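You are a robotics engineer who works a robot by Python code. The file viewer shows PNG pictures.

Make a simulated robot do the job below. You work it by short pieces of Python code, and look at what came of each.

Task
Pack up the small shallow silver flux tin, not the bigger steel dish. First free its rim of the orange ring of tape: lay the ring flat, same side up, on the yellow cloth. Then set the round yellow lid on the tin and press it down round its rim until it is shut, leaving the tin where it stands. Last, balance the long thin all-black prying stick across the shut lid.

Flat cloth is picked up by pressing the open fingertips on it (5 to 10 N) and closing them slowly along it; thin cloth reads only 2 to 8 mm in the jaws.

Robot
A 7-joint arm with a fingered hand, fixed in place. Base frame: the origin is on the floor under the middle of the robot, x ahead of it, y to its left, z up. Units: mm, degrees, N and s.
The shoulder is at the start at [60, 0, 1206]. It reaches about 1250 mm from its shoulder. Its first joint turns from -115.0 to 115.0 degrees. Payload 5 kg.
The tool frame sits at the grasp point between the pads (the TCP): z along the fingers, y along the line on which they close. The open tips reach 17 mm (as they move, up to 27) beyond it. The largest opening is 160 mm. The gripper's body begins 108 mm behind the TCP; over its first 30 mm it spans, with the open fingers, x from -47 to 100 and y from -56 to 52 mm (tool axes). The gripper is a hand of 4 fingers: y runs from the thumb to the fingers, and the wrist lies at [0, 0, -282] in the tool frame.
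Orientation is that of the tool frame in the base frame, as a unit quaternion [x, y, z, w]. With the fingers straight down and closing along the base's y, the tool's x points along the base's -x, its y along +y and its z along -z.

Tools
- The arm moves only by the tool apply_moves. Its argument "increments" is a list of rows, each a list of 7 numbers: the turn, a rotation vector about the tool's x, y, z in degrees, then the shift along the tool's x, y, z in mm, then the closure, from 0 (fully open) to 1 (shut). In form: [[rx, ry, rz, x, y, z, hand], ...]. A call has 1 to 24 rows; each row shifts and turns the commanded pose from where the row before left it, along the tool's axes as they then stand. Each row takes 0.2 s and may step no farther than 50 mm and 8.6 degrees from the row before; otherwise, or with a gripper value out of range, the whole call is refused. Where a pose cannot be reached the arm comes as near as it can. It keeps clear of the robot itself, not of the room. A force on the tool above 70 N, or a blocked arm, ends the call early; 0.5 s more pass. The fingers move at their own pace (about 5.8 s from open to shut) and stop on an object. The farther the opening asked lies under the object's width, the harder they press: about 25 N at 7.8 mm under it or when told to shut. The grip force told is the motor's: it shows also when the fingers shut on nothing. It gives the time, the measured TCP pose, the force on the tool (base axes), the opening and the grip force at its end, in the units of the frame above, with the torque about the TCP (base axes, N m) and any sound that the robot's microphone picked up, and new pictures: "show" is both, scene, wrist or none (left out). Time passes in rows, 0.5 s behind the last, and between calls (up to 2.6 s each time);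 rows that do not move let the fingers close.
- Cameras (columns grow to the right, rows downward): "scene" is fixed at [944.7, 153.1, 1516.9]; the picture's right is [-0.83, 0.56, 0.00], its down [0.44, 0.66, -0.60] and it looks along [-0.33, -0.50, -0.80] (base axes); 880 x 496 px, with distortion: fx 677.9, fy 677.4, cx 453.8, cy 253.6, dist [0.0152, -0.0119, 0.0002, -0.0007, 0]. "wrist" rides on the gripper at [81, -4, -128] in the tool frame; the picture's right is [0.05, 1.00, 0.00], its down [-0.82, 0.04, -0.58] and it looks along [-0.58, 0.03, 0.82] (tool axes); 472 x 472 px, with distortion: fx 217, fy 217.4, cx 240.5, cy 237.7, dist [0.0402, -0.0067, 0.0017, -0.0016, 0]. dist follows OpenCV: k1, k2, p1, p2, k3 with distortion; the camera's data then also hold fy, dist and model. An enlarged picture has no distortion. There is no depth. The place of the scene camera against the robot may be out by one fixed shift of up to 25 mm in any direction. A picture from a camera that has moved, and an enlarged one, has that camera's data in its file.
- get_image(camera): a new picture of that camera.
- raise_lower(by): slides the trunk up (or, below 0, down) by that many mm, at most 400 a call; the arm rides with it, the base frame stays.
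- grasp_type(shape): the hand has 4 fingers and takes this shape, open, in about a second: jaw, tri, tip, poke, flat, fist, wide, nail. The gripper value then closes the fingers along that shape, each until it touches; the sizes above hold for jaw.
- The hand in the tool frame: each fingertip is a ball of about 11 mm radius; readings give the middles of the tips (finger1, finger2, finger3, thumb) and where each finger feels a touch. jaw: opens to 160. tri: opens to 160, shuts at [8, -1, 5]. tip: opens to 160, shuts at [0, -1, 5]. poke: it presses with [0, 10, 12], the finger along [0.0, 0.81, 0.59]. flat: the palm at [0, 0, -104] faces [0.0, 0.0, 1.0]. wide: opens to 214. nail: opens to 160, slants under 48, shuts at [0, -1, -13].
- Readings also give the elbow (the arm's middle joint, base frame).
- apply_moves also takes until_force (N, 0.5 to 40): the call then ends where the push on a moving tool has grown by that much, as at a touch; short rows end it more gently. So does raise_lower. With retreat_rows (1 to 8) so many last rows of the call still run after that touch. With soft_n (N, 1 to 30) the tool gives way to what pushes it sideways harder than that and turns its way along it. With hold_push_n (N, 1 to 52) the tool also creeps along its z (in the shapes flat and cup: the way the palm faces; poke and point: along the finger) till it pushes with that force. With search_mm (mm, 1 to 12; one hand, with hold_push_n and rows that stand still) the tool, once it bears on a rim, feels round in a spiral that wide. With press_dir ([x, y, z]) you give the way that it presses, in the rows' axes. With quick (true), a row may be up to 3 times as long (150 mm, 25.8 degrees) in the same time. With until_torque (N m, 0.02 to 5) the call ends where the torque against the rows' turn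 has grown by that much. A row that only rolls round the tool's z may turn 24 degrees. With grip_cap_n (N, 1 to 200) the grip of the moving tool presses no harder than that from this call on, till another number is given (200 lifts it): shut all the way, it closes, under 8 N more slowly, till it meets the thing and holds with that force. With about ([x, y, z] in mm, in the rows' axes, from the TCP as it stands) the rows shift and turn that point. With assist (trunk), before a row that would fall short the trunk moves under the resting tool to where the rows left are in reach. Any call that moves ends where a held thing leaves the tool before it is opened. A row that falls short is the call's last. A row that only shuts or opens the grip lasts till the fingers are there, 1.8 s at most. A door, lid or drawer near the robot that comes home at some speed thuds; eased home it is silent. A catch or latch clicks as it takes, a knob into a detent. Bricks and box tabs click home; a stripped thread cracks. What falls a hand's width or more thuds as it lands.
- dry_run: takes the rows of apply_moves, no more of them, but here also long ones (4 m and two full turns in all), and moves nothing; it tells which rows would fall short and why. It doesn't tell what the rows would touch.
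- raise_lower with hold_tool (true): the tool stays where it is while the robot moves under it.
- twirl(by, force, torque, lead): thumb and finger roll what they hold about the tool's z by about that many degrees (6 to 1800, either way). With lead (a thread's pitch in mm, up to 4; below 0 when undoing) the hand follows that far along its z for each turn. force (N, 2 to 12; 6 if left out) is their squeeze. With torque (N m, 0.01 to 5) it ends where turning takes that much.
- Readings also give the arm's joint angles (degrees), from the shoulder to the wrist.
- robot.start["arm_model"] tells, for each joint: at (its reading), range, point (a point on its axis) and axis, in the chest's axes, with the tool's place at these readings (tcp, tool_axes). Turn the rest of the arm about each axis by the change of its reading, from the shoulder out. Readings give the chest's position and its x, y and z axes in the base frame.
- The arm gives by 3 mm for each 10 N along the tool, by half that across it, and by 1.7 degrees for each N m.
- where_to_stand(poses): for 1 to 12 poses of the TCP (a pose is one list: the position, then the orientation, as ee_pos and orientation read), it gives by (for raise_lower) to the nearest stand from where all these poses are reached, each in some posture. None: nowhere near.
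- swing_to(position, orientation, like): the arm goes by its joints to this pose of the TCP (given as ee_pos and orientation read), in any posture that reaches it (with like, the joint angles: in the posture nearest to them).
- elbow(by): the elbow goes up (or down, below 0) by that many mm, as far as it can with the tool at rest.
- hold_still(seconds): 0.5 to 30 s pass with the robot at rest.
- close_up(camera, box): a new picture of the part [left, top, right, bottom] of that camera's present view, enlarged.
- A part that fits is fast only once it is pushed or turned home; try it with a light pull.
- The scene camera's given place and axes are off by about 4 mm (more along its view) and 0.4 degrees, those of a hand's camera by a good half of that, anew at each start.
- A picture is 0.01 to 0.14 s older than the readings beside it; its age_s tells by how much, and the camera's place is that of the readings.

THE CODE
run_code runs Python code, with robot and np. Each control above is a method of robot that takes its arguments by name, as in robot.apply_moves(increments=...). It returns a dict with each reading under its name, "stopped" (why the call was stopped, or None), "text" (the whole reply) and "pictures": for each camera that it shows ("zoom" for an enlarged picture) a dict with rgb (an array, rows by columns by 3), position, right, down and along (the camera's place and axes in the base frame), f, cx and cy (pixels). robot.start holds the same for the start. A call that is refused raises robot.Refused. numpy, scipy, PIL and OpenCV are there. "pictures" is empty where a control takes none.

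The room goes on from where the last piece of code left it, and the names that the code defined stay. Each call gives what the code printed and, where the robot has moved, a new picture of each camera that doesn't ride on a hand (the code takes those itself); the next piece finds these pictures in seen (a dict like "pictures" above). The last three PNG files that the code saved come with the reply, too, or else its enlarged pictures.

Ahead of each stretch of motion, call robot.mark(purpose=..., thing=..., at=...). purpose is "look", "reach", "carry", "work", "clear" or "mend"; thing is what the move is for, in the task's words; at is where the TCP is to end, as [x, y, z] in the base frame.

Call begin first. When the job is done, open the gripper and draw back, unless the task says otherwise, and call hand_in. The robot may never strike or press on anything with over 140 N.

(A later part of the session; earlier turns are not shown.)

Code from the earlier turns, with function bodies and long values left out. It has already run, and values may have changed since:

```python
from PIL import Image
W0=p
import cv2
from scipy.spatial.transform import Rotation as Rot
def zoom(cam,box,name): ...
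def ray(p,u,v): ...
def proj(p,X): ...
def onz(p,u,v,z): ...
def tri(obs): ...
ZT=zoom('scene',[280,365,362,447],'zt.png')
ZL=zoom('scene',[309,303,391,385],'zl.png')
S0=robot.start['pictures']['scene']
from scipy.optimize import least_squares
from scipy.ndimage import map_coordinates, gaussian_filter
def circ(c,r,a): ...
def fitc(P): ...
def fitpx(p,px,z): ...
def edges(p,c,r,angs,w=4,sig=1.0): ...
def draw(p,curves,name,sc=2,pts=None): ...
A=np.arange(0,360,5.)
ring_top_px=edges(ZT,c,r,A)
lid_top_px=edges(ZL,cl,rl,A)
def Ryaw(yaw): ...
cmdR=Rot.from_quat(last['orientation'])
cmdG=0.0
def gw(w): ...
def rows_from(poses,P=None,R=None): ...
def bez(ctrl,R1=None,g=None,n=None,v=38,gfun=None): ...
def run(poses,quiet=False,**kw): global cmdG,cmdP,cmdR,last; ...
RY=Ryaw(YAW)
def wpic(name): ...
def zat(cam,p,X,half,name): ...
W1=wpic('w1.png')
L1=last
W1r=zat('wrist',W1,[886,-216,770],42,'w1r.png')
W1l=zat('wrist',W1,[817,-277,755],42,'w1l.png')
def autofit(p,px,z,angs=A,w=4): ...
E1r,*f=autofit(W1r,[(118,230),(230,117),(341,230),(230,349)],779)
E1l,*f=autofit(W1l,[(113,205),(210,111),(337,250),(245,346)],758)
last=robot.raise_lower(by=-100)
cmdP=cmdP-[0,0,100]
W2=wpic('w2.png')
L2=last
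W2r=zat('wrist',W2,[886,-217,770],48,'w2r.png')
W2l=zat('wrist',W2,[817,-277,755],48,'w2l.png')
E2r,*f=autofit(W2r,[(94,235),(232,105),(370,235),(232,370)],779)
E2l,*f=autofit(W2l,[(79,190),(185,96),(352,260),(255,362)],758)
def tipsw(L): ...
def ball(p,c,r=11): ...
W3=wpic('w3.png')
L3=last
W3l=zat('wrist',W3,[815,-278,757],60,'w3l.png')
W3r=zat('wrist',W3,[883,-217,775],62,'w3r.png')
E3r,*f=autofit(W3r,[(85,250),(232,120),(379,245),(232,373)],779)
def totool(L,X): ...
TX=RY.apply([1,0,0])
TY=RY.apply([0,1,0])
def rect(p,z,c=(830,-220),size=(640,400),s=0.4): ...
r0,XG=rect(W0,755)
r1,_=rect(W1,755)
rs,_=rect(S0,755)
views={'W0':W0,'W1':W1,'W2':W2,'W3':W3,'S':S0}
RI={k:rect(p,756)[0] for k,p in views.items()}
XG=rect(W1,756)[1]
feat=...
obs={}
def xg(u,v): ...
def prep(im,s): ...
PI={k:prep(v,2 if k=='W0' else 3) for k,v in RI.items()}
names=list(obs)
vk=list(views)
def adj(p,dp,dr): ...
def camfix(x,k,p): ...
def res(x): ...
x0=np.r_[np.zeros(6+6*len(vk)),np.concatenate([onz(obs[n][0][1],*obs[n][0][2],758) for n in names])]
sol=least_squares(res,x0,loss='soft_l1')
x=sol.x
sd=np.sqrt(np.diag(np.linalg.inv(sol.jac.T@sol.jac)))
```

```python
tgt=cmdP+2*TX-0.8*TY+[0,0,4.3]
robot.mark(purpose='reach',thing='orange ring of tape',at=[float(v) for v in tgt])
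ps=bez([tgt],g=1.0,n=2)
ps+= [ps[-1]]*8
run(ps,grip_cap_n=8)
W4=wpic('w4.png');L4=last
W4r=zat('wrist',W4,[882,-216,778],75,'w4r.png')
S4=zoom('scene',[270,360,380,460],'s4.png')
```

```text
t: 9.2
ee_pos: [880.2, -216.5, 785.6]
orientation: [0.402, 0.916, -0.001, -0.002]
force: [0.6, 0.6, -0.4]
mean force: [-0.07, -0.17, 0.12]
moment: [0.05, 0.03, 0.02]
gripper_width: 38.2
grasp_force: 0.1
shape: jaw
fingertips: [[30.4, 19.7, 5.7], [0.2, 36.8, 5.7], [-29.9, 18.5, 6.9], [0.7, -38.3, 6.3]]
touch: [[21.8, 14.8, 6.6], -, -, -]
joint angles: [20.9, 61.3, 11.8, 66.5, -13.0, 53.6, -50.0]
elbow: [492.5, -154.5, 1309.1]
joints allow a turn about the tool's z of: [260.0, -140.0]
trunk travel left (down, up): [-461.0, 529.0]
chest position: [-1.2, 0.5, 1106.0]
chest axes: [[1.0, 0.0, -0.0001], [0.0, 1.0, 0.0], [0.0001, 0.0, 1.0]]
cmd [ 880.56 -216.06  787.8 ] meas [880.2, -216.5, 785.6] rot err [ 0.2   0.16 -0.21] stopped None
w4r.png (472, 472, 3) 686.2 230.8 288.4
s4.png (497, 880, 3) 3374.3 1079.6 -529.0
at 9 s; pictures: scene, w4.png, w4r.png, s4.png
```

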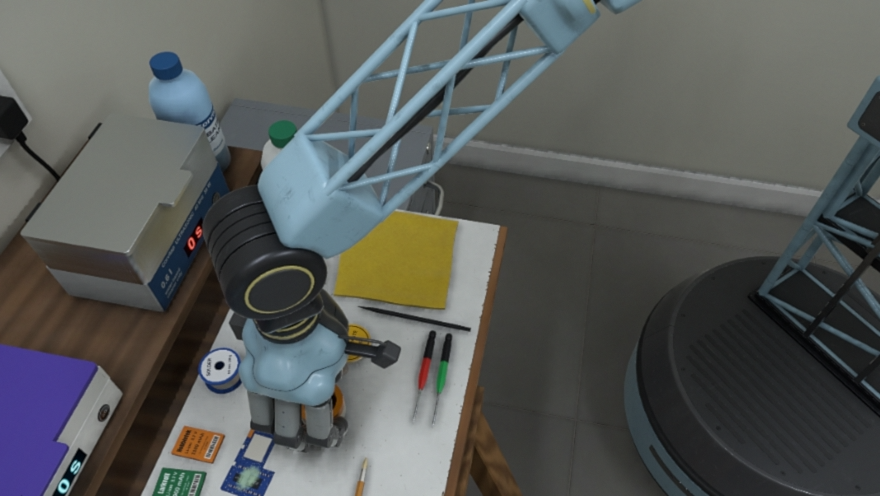

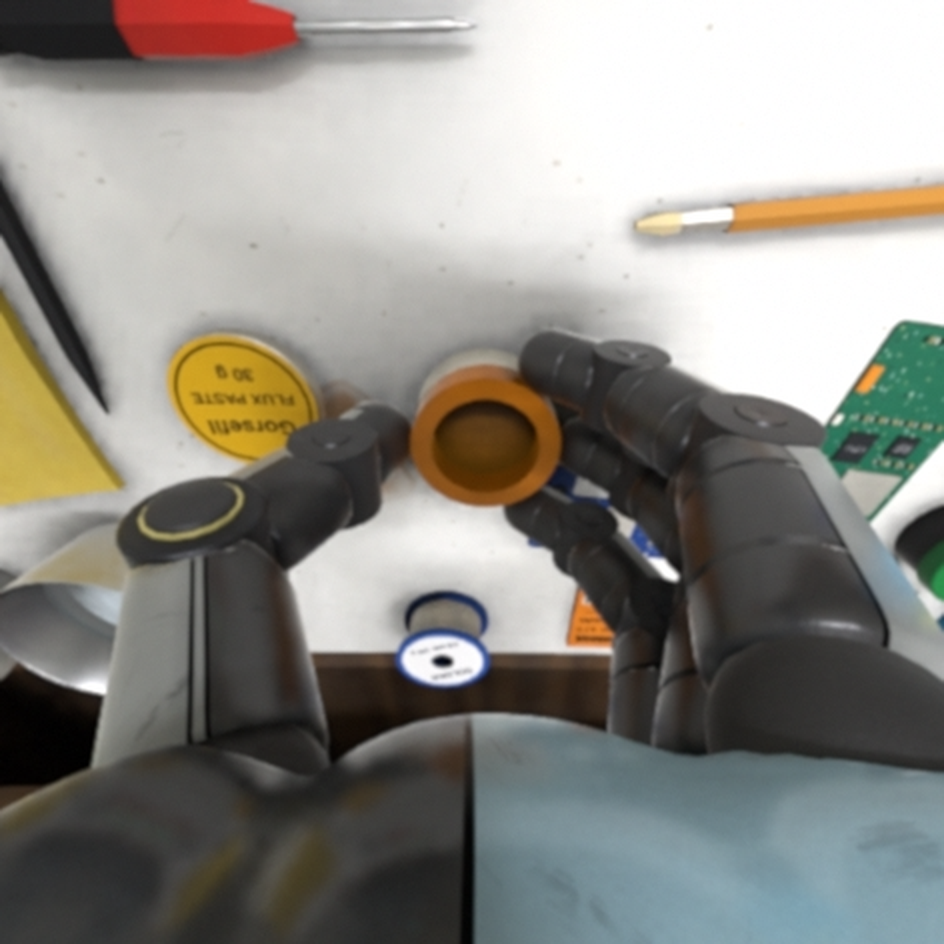

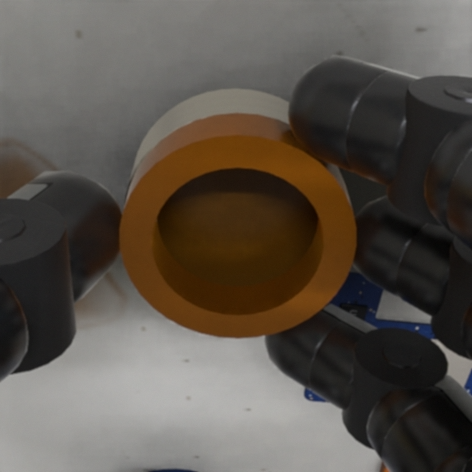

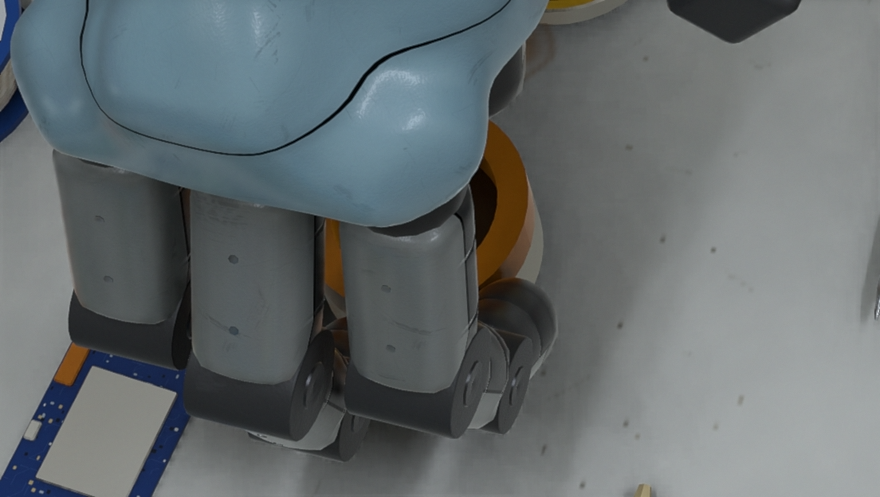

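```python
run([(cmdP,cmdR,1.0)]*4,grip_cap_n=8)
W5=wpic('w4.png');L5=last
W5r=zat('wrist',W5,[882,-216,778],75,'w4r.png')
S5=zoom('scene',[270,360,380,460],'s4.png')
```

```text
t: 10.1
ee_pos: [880.2, -216.6, 785.6]
orientation: [0.402, 0.916, -0.001, -0.002]
force: [-0.7, -0.6, 0.6]
mean force: [0.0, 0.0, 0.19]
moment: [-0.01, 0.0, 0.02]
gripper_width: 36.4
grasp_force: 5.3
shape: jaw
fingertips: [[29.4, 16.8, 5.9], [-0.4, 36.0, 6.1], [-30.4, 16.0, 6.1], [-0.7, -36.5, 3.8]]
touch: [[23.2, 12.4, 7.1], [2.1, 26.6, 5.5], [-23.2, 11.0, 6.2], [-0.8, -24.9, 4.1]]
joint angles: [20.9, 61.3, 11.8, 66.5, -13.0, 53.6, -50.0]
elbow: [492.5, -154.5, 1309.1]
joints allow a turn about the tool's z of: [260.0, -140.0]
trunk travel left (down, up): [-461.0, 529.0]
chest position: [-1.2, 0.5, 1106.0]
chest axes: [[1.0, 0.0, -0.0001], [0.0, 1.0, 0.0], [0.0001, 0.0, 1.0]]
cmd [ 880.56 -216.06  787.8 ] meas [880.2, -216.6, 785.6] rot err [ 0.2   0.16 -0.21] stopped None
w4r.png (472, 472, 3) 686.2 230.8 288.4
s4.png (497, 880, 3) 3374.3 1079.6 -529.0
at 10 s; pictures: scene, w4.png, w4r.png, s4.png
```

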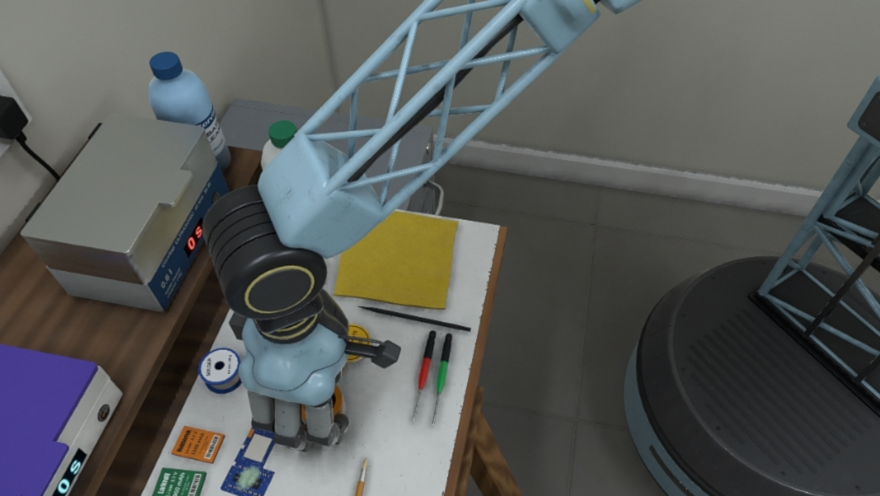

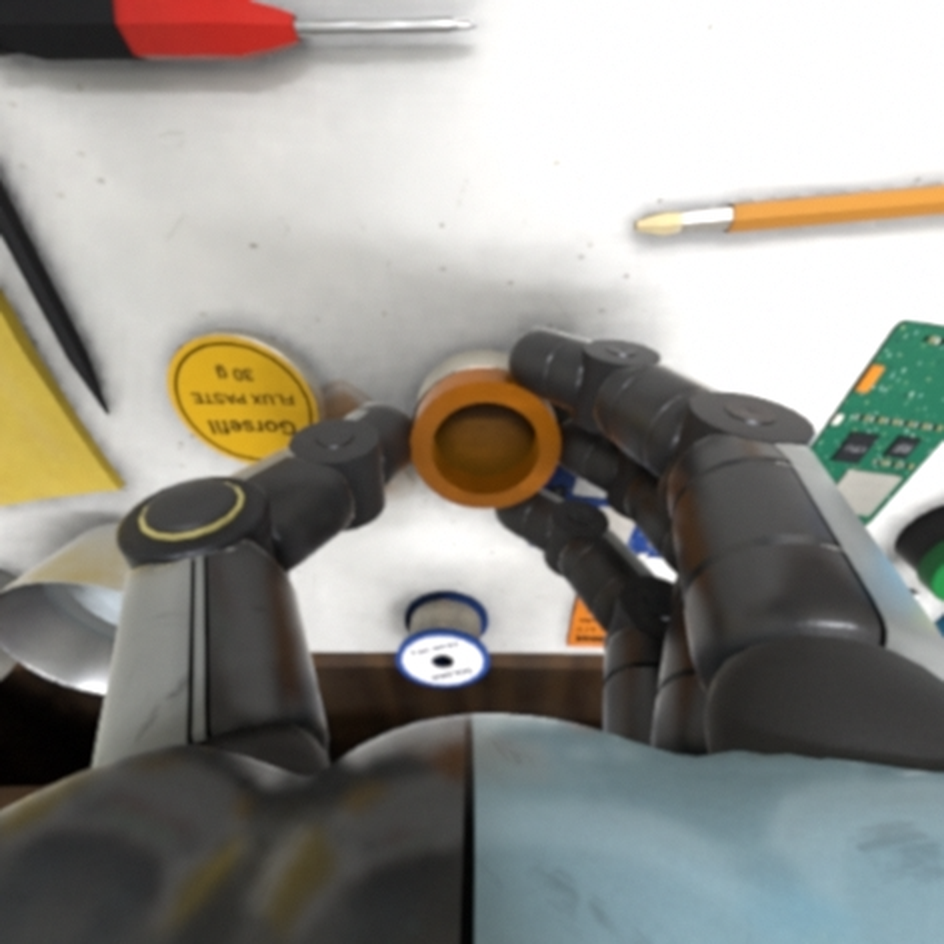

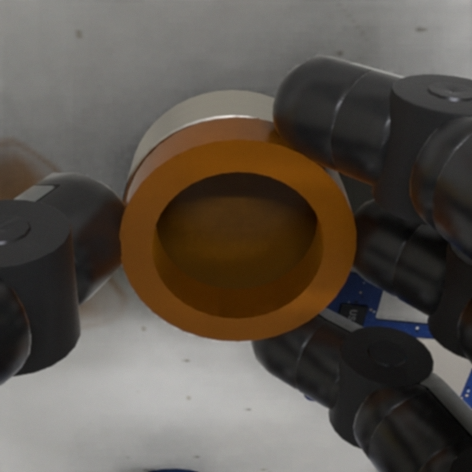

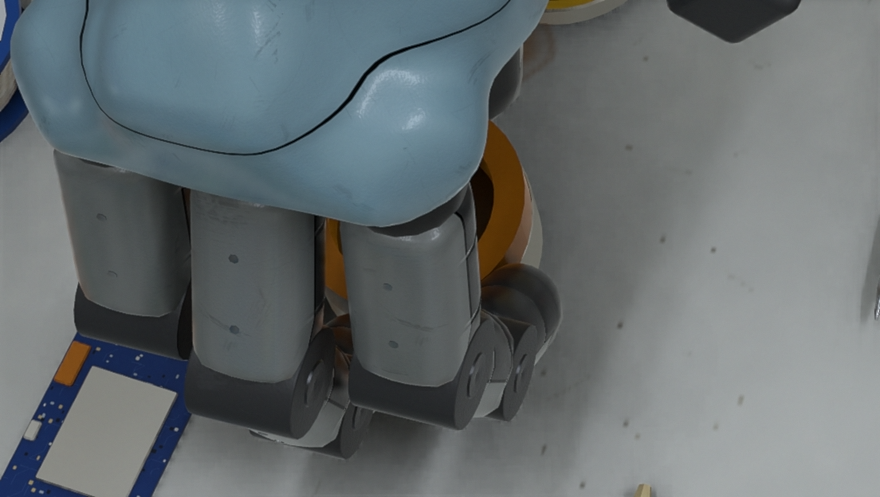

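```python
E5r,*f=autofit(W5r,[(121,235),(238,140),(356,235),(238,340)],785);print(f, totool(L5,f[0]))
robot.mark(purpose='carry',thing='orange ring of tape',at=[684,-368,775])
run(bez([cmdP+[0,0,38]],n=5))
W6=wpic('w4.png');L6=last
W6r=zat('wrist',W6,[882,-216,795],85,'w4r.png')
S6=zoom('scene',[270,360,380,460],'s4.png')
```

```text
[array([ 881.37, -215.78,  785.  ]), np.float64(26.14821795382508), np.float64(0.11654516742825231)] [-0.19  1.42  0.59]
t: 11.5
ee_pos: [880.6, -216.5, 825.1]
orientation: [0.402, 0.916, -0.001, -0.002]
force: [0.2, -0.1, -0.4]
moment: [0.02, -0.01, 0.02]
gripper_width: 36.3
grasp_force: 5.4
shape: jaw
fingertips: [[29.4, 16.8, 5.9], [-0.4, 36.0, 6.1], [-30.4, 16.0, 6.1], [-0.7, -36.5, 3.8]]
touch: [[22.8, 12.1, 7.0], [0.9, 27.4, 6.2], [-23.5, 11.7, 5.3], [-1.0, -25.5, 4.2]]
joint angles: [21.1, 58.6, 12.1, 66.6, -12.6, 56.1, -50.2]
elbow: [481.7, -150.6, 1327.9]
joints allow a turn about the tool's z of: [260.0, -140.0]
trunk travel left (down, up): [-461.0, 529.0]
chest position: [-1.2, 0.5, 1106.0]
chest axes: [[1.0, 0.0, -0.0002], [0.0, 1.0, 0.0], [0.0002, 0.0, 1.0]]
cmd [ 880.56 -216.06  825.8 ] meas [880.6, -216.5, 825.1] rot err [ 0.2   0.16 -0.21] stopped None
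w4r.png (472, 472, 3) 606.3 236.8 323.3
s4.png (497, 880, 3) 3374.3 1079.6 -529.0
at 12 s; pictures: scene, w4.png, w4r.png, s4.png
```

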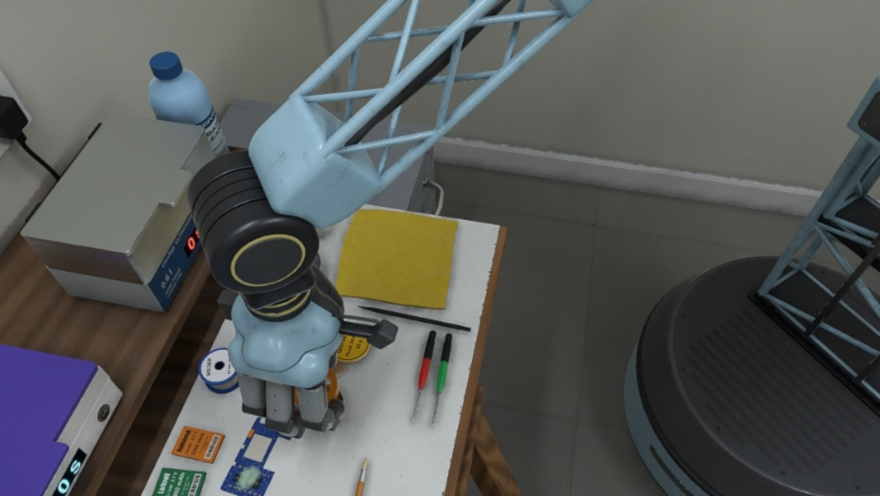

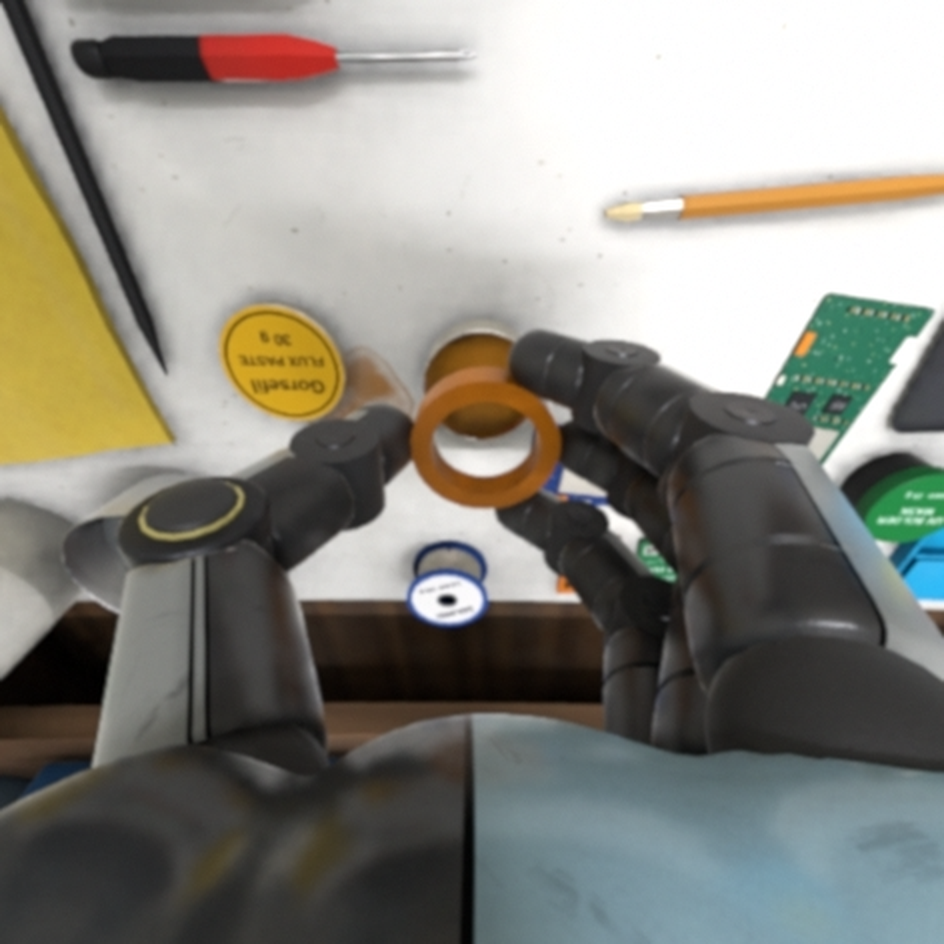

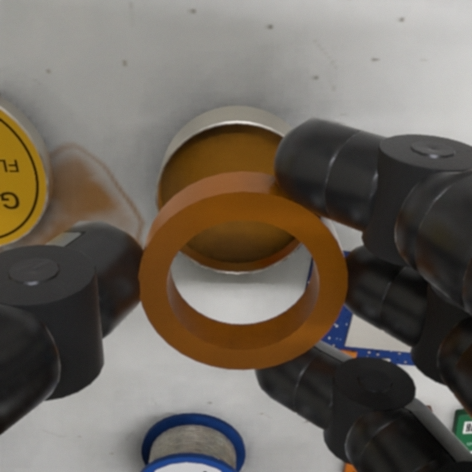

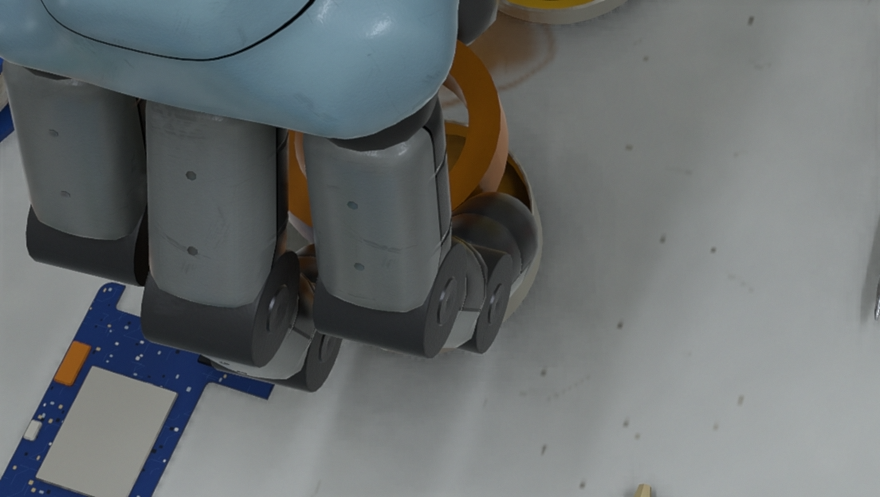

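```python
robot.mark(purpose='carry',thing='orange ring of tape',at=[685,-366,776])
run(bez([[810,-265,835],[685,-366,845],[685,-366,786]]))
run([(cmdP-[0,0,2.0*k],cmdR,1.0) for k in range(1,10)],until_force=2)
W7=wpic('w4.png');L7=last
S7=zoom('scene',[330,200,470,320],'s4.png')
ZT2=zoom('scene',[280,365,362,447],'zt.png')
```

```text
t: 14.4
ee_pos: [685.2, -365.8, 785.1]
orientation: [0.402, 0.916, -0.001, -0.002]
force: [-1.0, -0.6, 0.4]
moment: [0.0, 0.05, -0.01]
gripper_width: 36.3
grasp_force: 5.8
shape: jaw
fingertips: [[29.4, 16.8, 5.9], [-0.4, 36.0, 6.1], [-30.4, 16.0, 6.1], [-0.7, -36.5, 3.8]]
touch: [[22.7, 12.2, 6.0], [2.9, 27.0, 6.7], [-23.3, 10.4, 6.2], [-1.2, -24.6, 3.7]]
joint angles: [38.2, 49.6, 11.3, 92.5, -13.8, 39.4, -62.6]
elbow: [387.9, -244.3, 1398.3]
joints allow a turn about the tool's z of: [290.0, -140.0]
trunk travel left (down, up): [-461.0, 529.0]
chest position: [-1.2, 0.3, 1106.0]
chest axes: [[1.0, 0.0, -0.0002], [0.0, 1.0, 0.0001], [0.0002, -0.0001, 1.0]]
cmd [ 685. -366.  786.] meas [685.2, -365.8, 785.1] rot err [ 0.2   0.16 -0.21] stopped None
t: 15.7
ee_pos: [685.6, -365.1, 781.2]
orientation: [0.402, 0.916, -0.001, -0.002]
force: [-0.4, -0.1, 1.8]
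moment: [-0.02, -0.01, 0.03]
gripper_width: 36.8
grasp_force: 6.8
shape: jaw
fingertips: [[29.4, 16.8, 5.9], [-0.4, 36.0, 6.1], [-30.4, 16.0, 6.1], [-0.7, -36.5, 3.8]]
touch: [[22.9, 12.3, 5.9], [2.2, 27.6, 5.8], [-23.5, 9.6, 6.4], [-1.2, -25.7, 4.2]]
joint angles: [38.1, 49.9, 11.2, 92.6, -13.8, 39.0, -62.5]
elbow: [385.1, -244.9, 1394.3]
joints allow a turn about the tool's z of: [290.0, -140.0]
trunk travel left (down, up): [-461.0, 529.0]
chest position: [-1.4, 0.4, 1106.0]
chest axes: [[1.0, 0.0, 0.0], [0.0, 1.0, 0.0001], [0.0, -0.0001, 1.0]]
stopped in row 4: the force on the tool changed by as much as was asked; the commanded pose now lies on the row's line, as far along as the tool got
cmd [ 685.6 -365.1  781.2] meas [685.6, -365.1, 781.2] rot err [ 0.2   0.16 -0.21] stopped stopped in row 4: the force on the tool changed by as much as was asked; the commanded pose now lies on the row's line, as far along as the tool got
s4.png (497, 880, 3) 2808.0 662.5 222.1
zt.png (497, 880, 3) 4116.2 1244.7 -675.8
at 16 s; pictures: scene, w4.png, s4.png, zt.png
```

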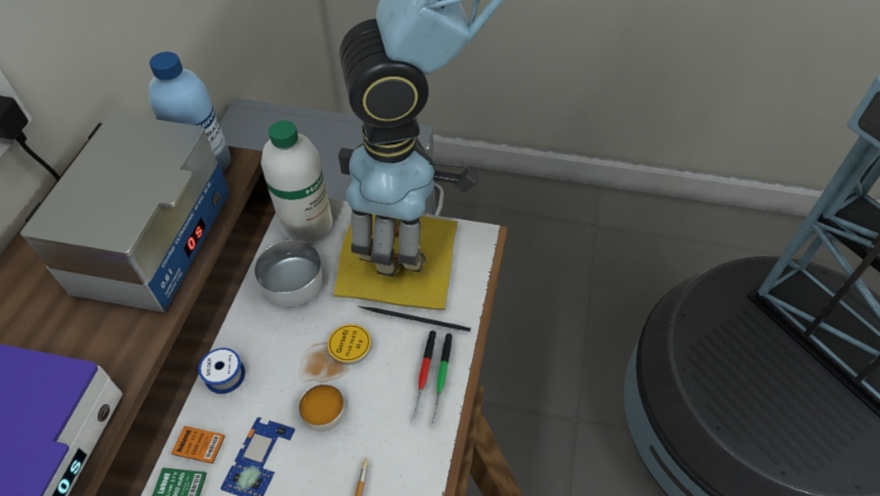

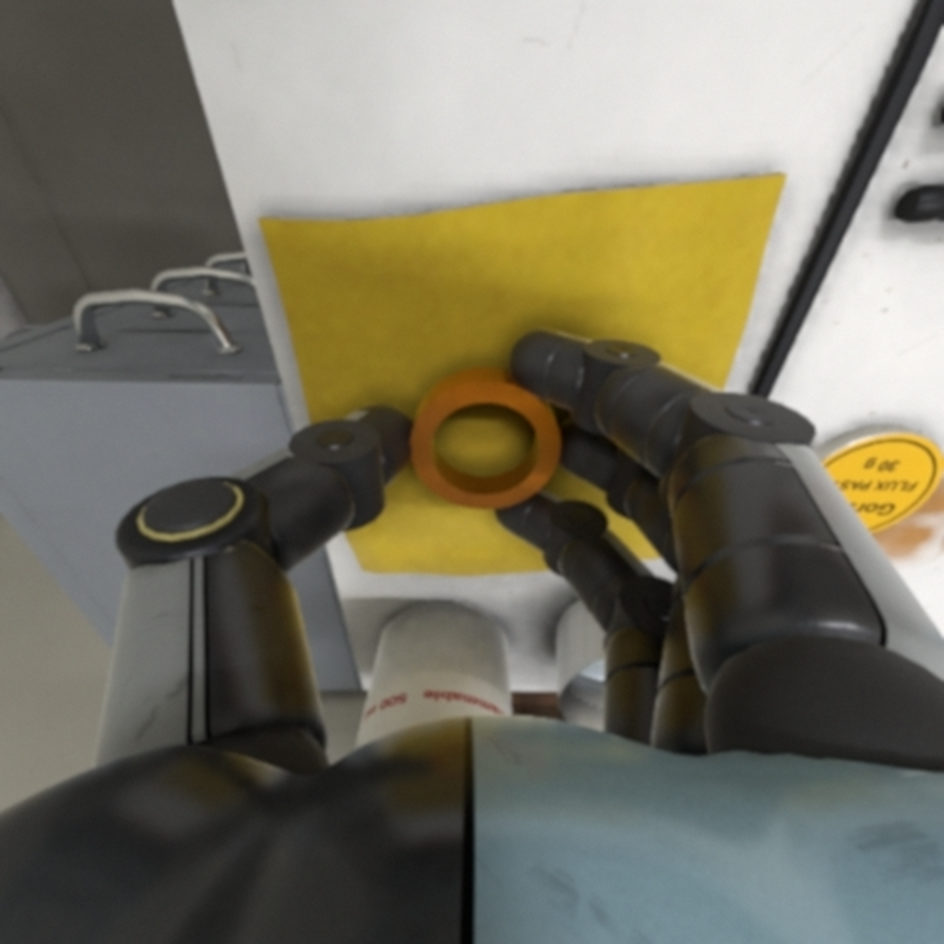

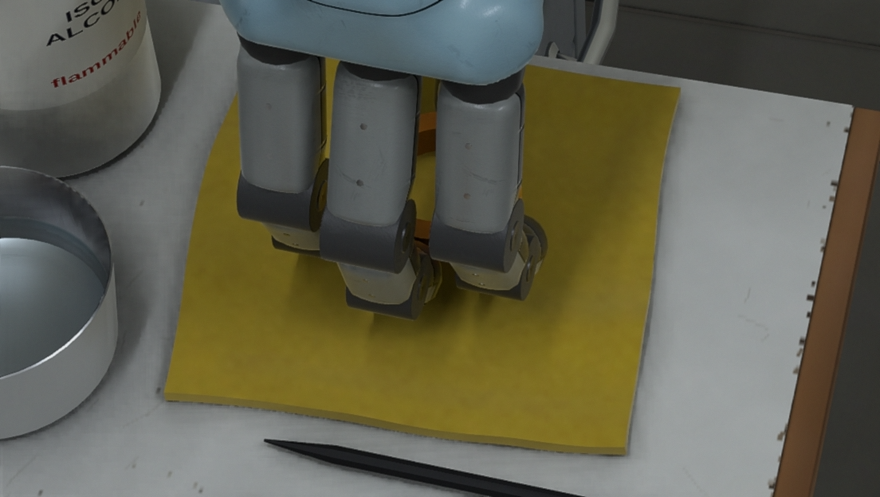

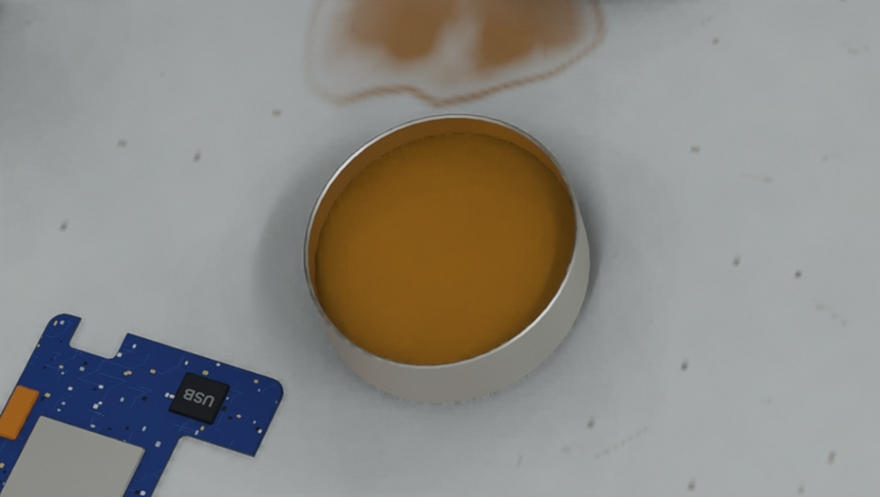

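```python
W7r=zat('wrist',W7,np.array(L7['ee_pos'])-[0,0,7],75,'w4r.png')
robot.mark(purpose='clear',thing='orange ring of tape',at=[685,-365,815])
P=cmdP+[0,0,0.8]
run([(P,cmdR,gw(76))]*12)
W8=wpic('w4.png');L8=last
S8=zoom('scene',[330,200,470,320],'s4.png')
```

```text
w4r.png (472, 472, 3) 686.2 230.8 285.2
t: 18.8
ee_pos: [685.2, -366.1, 781.7]
orientation: [0.402, 0.916, 0.0, -0.002]
force: [0.7, 0.0, 0.6]
mean force: [0.01, 0.09, 0.49]
moment: [0.03, -0.01, 0.0]
gripper_width: 76.4
grasp_force: 0.0
shape: jaw
fingertips: [[30.4, 48.7, 5.8], [-0.5, 48.9, 5.9], [-29.9, 49.5, 5.9], [0.0, -51.4, 4.6]]
joint angles: [38.1, 49.8, 11.2, 92.6, -13.8, 39.1, -62.6]
elbow: [385.1, -244.9, 1394.3]
joints allow a turn about the tool's z of: [290.0, -140.0]
trunk travel left (down, up): [-461.0, 529.0]
chest position: [-1.3, 0.4, 1106.0]
chest axes: [[1.0, 0.0, -0.0001], [0.0, 1.0, 0.0001], [0.0001, -0.0001, 1.0]]
cmd [ 685.6 -365.1  782. ] meas [685.2, -366.1, 781.7] rot err [ 0.09  0.21 -0.21] stopped None
s4.png (497, 880, 3) 2808.0 662.5 222.1
at 19 s; pictures: scene, w4r.png, w4.png, s4.png
```

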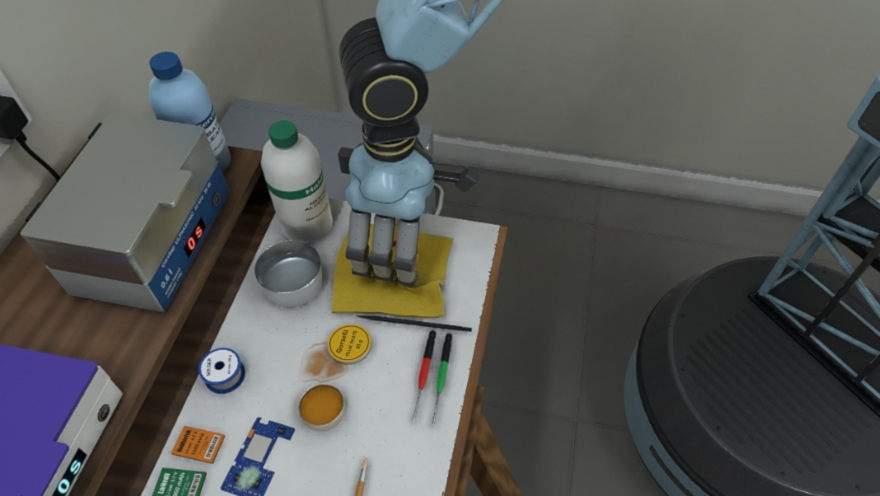

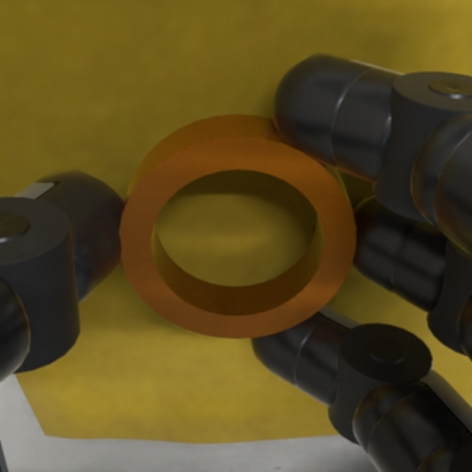

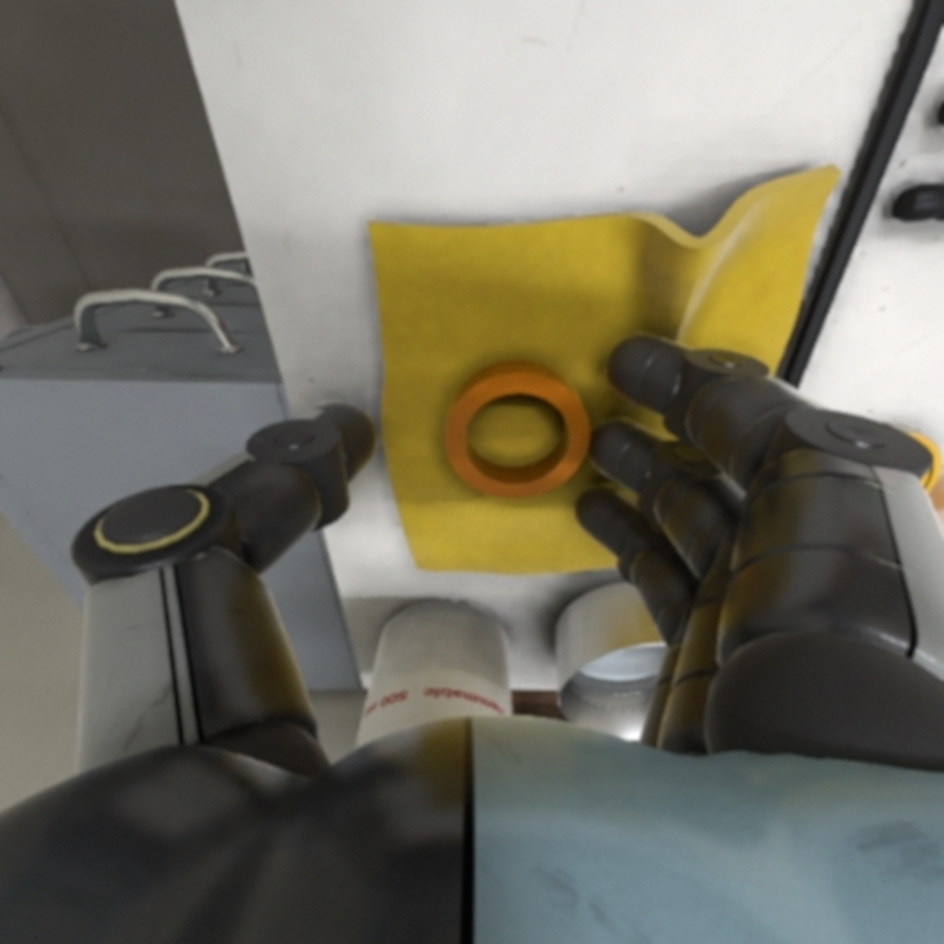

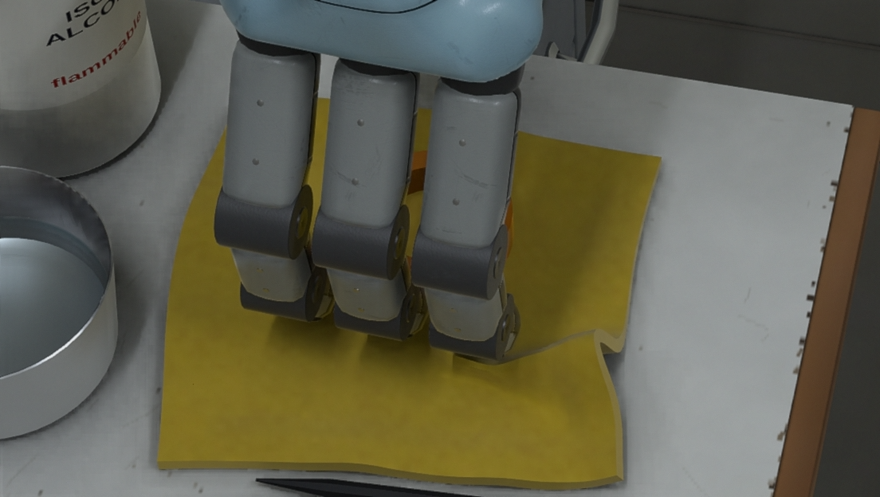

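```python
robot.mark(purpose='clear',thing='orange ring of tape',at=[685,-365,815])
run(bez([cmdP+[0,0,33]],n=5))
W9=wpic('w4.png');L9=last
W9r=zoom('wrist',[160,60,460,360],'w4r.png')
S9=zoom('scene',[320,215,490,355],'s4.png')
```

```text
t: 20.2
ee_pos: [685.6, -364.5, 815.6]
orientation: [0.402, 0.916, -0.001, -0.002]
force: [0.8, -0.1, -1.0]
moment: [0.0, 0.0, 0.01]
gripper_width: 76.4
grasp_force: 0.1
shape: jaw
fingertips: [[30.4, 48.7, 5.8], [-0.5, 48.9, 5.9], [-29.9, 49.5, 5.9], [0.0, -51.4, 4.6]]
joint angles: [38.4, 47.2, 11.8, 92.8, -13.3, 41.6, -62.9]
elbow: [373.1, -238.8, 1411.0]
joints allow a turn about the tool's z of: [290.0, -140.0]
trunk travel left (down, up): [-461.0, 529.0]
chest position: [-1.4, 0.4, 1106.0]
chest axes: [[1.0, 0.0, 0.0], [0.0, 1.0, 0.0001], [0.0, -0.0001, 1.0]]
cmd [ 685.6 -365.1  815. ] meas [685.6, -364.5, 815.6] rot err [ 0.2   0.16 -0.21] stopped None
w4r.png (472, 472, 3) 348.7 128.6 279.1
s4.png (497, 880, 3) 2407.3 612.9 137.2
at 20 s; pictures: scene, w4.png, w4r.png, s4.png
```

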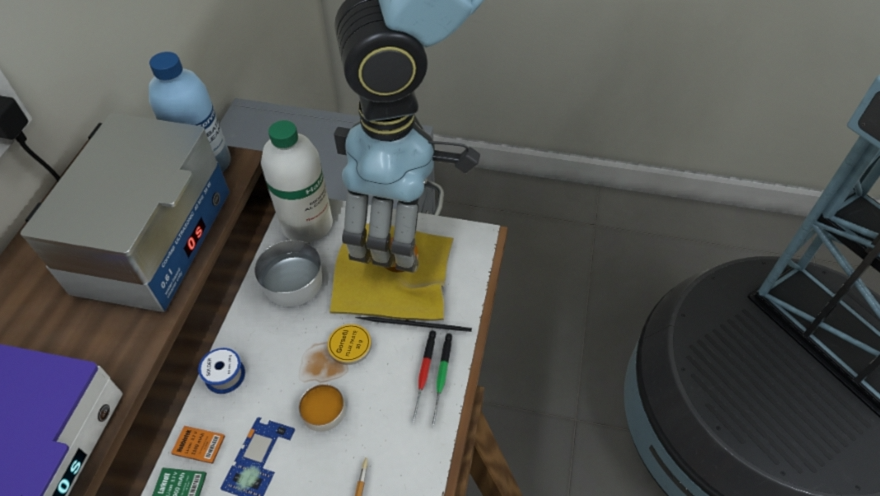

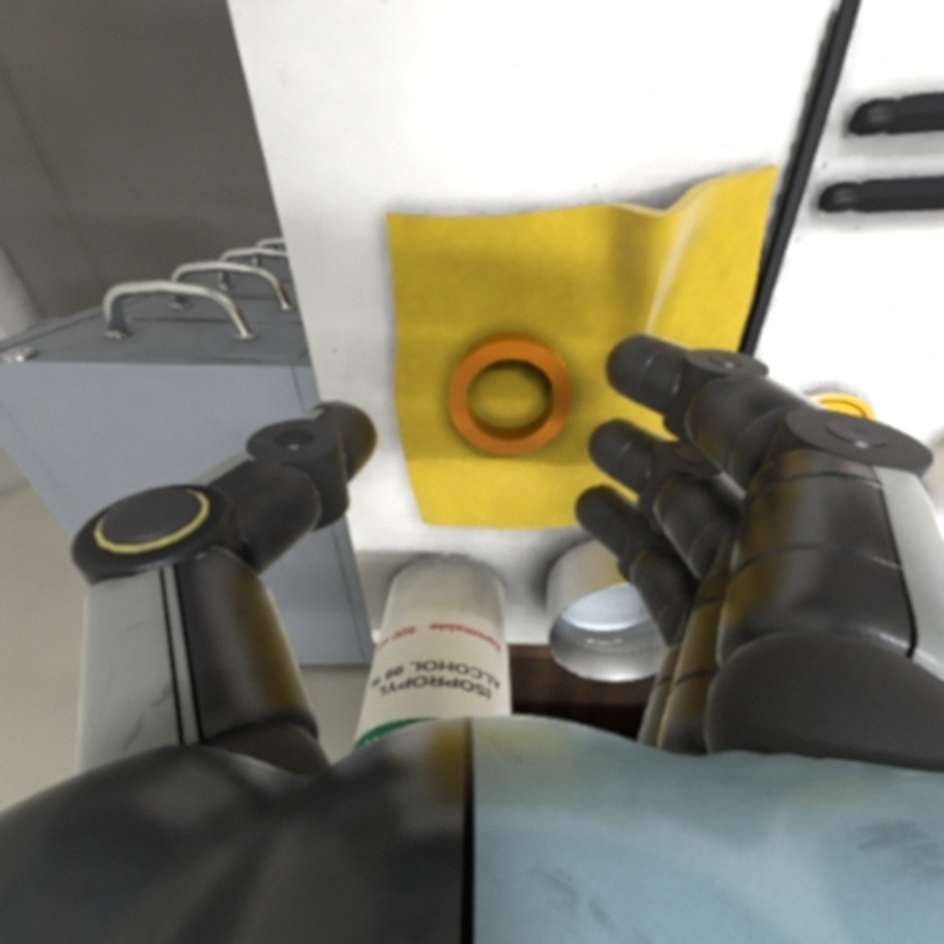

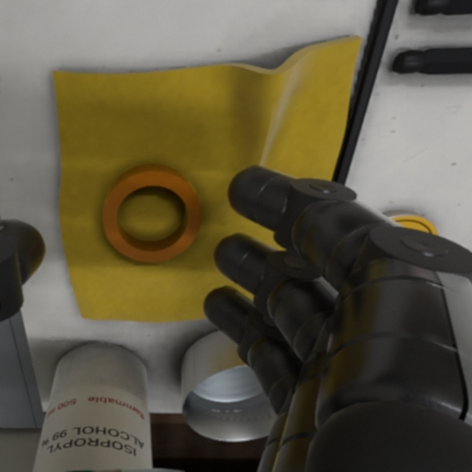

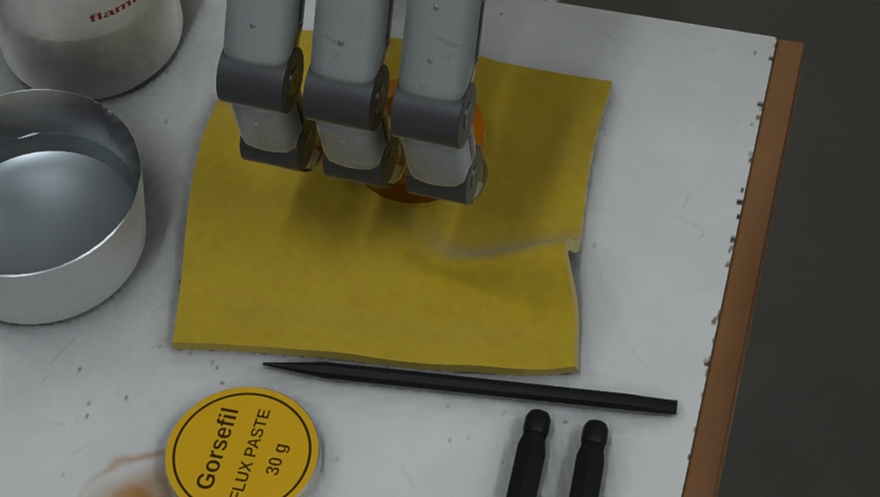

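```python
def fit_r(p,E,r):
    z0=780;c,rr,e=fitpx(p,E,z0);h=p['position'][2];z=h-(h-z0)*r/rr
    return fitpx(p,E,z)
W9z=zoom('wrist',[195,140,315,260],'w4r.png')
c0=onz(W9,255,199,774)
E=edges(W9z,c0,26.1,A,10);print(fitpx(W9z,E,774))
cen=(690,-340)
a,_=rect(W9,762,c=cen,size=(300,240),s=.3);b,_=rect(W1,762,c=cen,size=(300,240),s=.3)
Image.fromarray(np.hstack([a,b])).save('a.png')
```

```text
w4r.png (472, 472, 3) 856.9 178.9 383.5
(array([ 692.72, -356.59,  774.  ]), np.float64(26.975084202101353), np.float64(0.8635498396813586))
at 20 s; pictures: w4r.png, a.png
```

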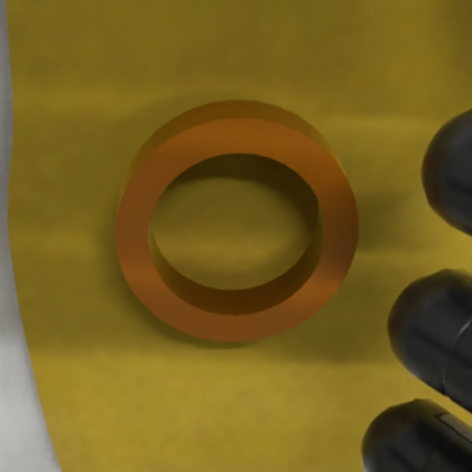

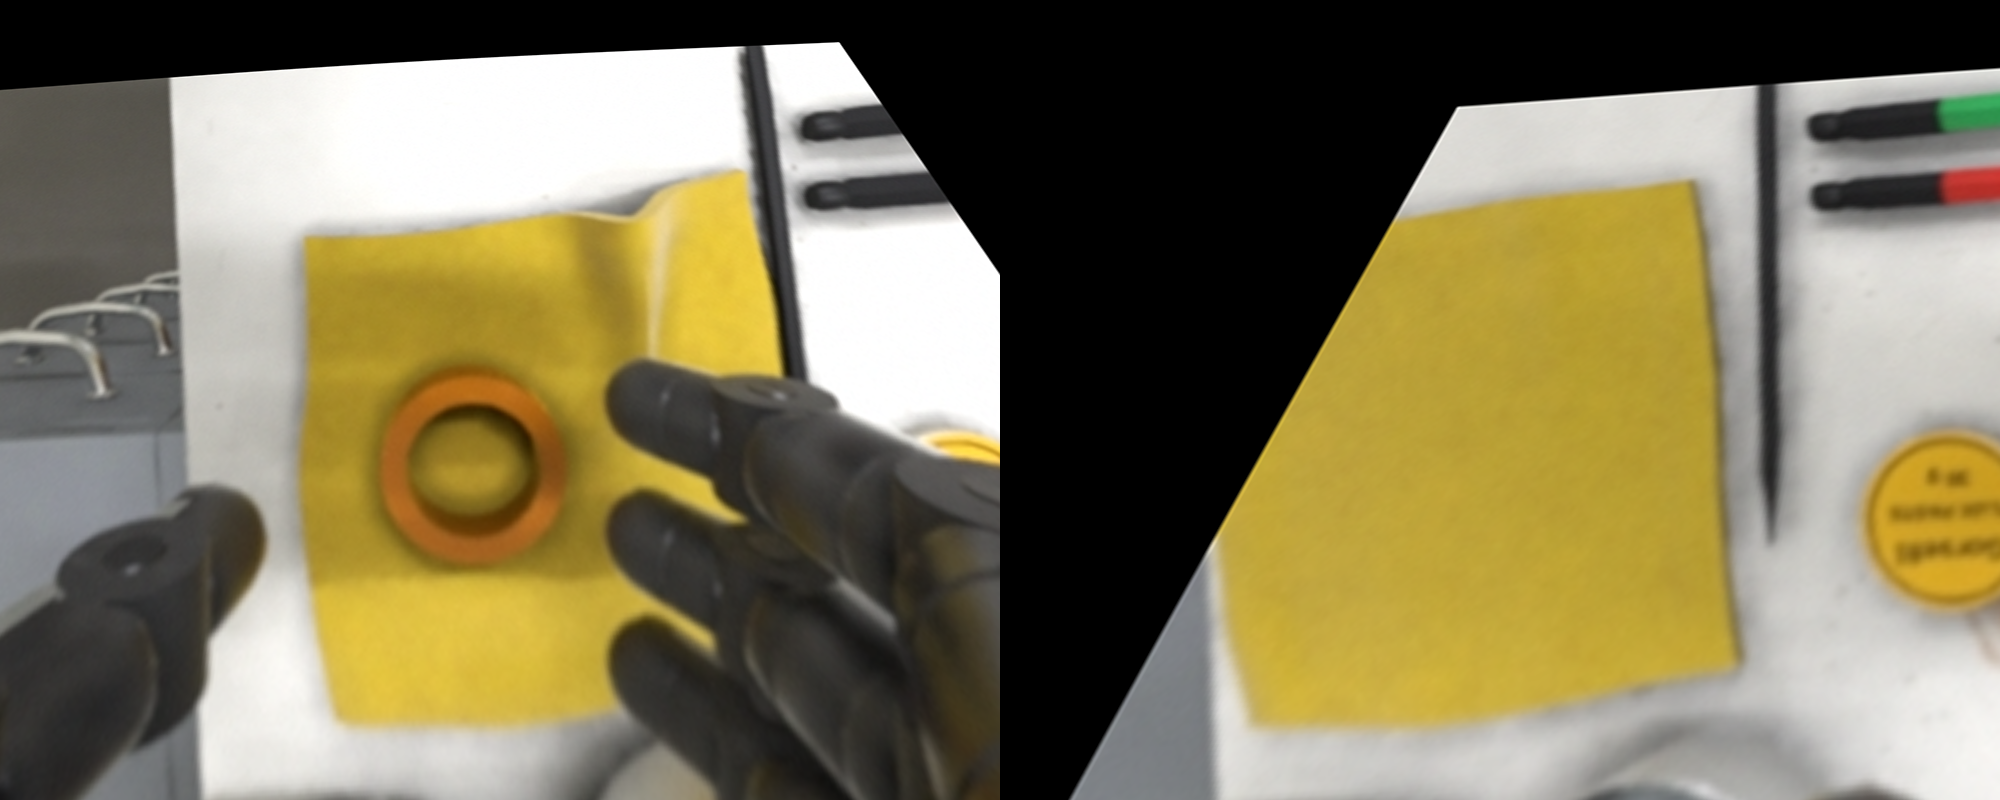

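```python
px=[(116,232),(238,118),(358,228),(238,341),(150,151),(325,152),(152,310),(324,309)]
c,r,e=fitpx(W9z,px,774);E9=edges(W9z,c,r,A,3);print(fit_r(W9z,E9,26.15))
c,r,e=fitpx(W7r,[(120,232),(238,137),(355,235),(238,337)],781);E7=edges(W7r,c,r,A,3);f=fit_r(W7r,E7,26.15);print(f,totool(L7,f[0]))
RT=RY*Rot.from_euler('x',-12,degrees=True)
thumb=np.array([0,-51.4,4.6])
pt=np.array([690,-340,783.])-49.5*TY+4.5*TX
tgt=pt-RT.apply(thumb);print(tgt)
ps=bez([tgt+[0,0,20],tgt],RT,n=6)
print(robot.dry_run(increments=rows_from(ps))['text'])
robot.mark(purpose='mend',thing='yellow cloth',at=[float(v) for v in tgt-[0,0,10]])
run(ps,quiet=True)
run([(cmdP-[0,0,1.5*k],cmdR,cmdG) for k in range(1,11)],until_force=1.8)
W10=wpic('w4.png');L10=last
S10=zoom('scene',[320,195,490,335],'s4.png')
```

```text
(array([ 693.93, -357.46,  774.02]), np.float64(26.149999999993778), np.float64(0.041792221363063126))
(array([ 685.59, -364.79,  779.42]), np.float64(26.15000000000296), np.float64(0.14268426866759043)) [0.23 0.21 1.78]
[ 686.83 -336.8   798.19]
every row is in reach
fingertips at the last pose, as now bent (base frame): [[703.0, -283.0, 803.0], [723.0, -305.0, 803.0], [743.0, -327.0, 803.0], [651.0, -371.0, 784.0]]
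cmd [ 686.83 -336.8   798.19] meas [688.3, -339.1, 798.4] rot err [-0.08  0.18  0.09] stopped None
t: 23.7
ee_pos: [686.0, -337.6, 792.4]
orientation: [0.403, 0.909, 0.096, 0.041]
force: [1.1, -0.6, 2.1]
moment: [-0.1, 0.1, -0.02]
gripper_width: 76.3
grasp_force: 0.1
shape: jaw
fingertips: [[30.4, 48.7, 5.8], [-0.5, 48.9, 5.9], [-29.9, 49.5, 5.9], [0.0, -51.4, 4.6]]
joint angles: [47.8, 48.7, 20.7, 97.8, -6.9, 32.8, -70.7]
elbow: [339.8, -287.4, 1402.5]
joints allow a turn about the tool's z of: [290.0, -140.0]
trunk travel left (down, up): [-461.0, 529.0]
chest position: [-1.4, 0.4, 1106.0]
chest axes: [[1.0, 0.0, 0.0], [0.0, 1.0, 0.0], [0.0, 0.0, 1.0]]
stopped in row 7: the force on the tool changed by as much as was asked; the commanded pose now lies on the row's line, as far along as the tool got
cmd [ 686.  -337.6  792.4] meas [686.0, -337.6, 792.4] rot err [0.01 0.12 0.23] stopped stopped in row 7: the force on the tool changed by as much as was asked; the commanded pose now lies on the row's line, as far along as the tool got
s4.png (497, 880, 3) 2407.3 612.9 208.2
at 24 s; pictures: scene, w4.png, s4.png
```

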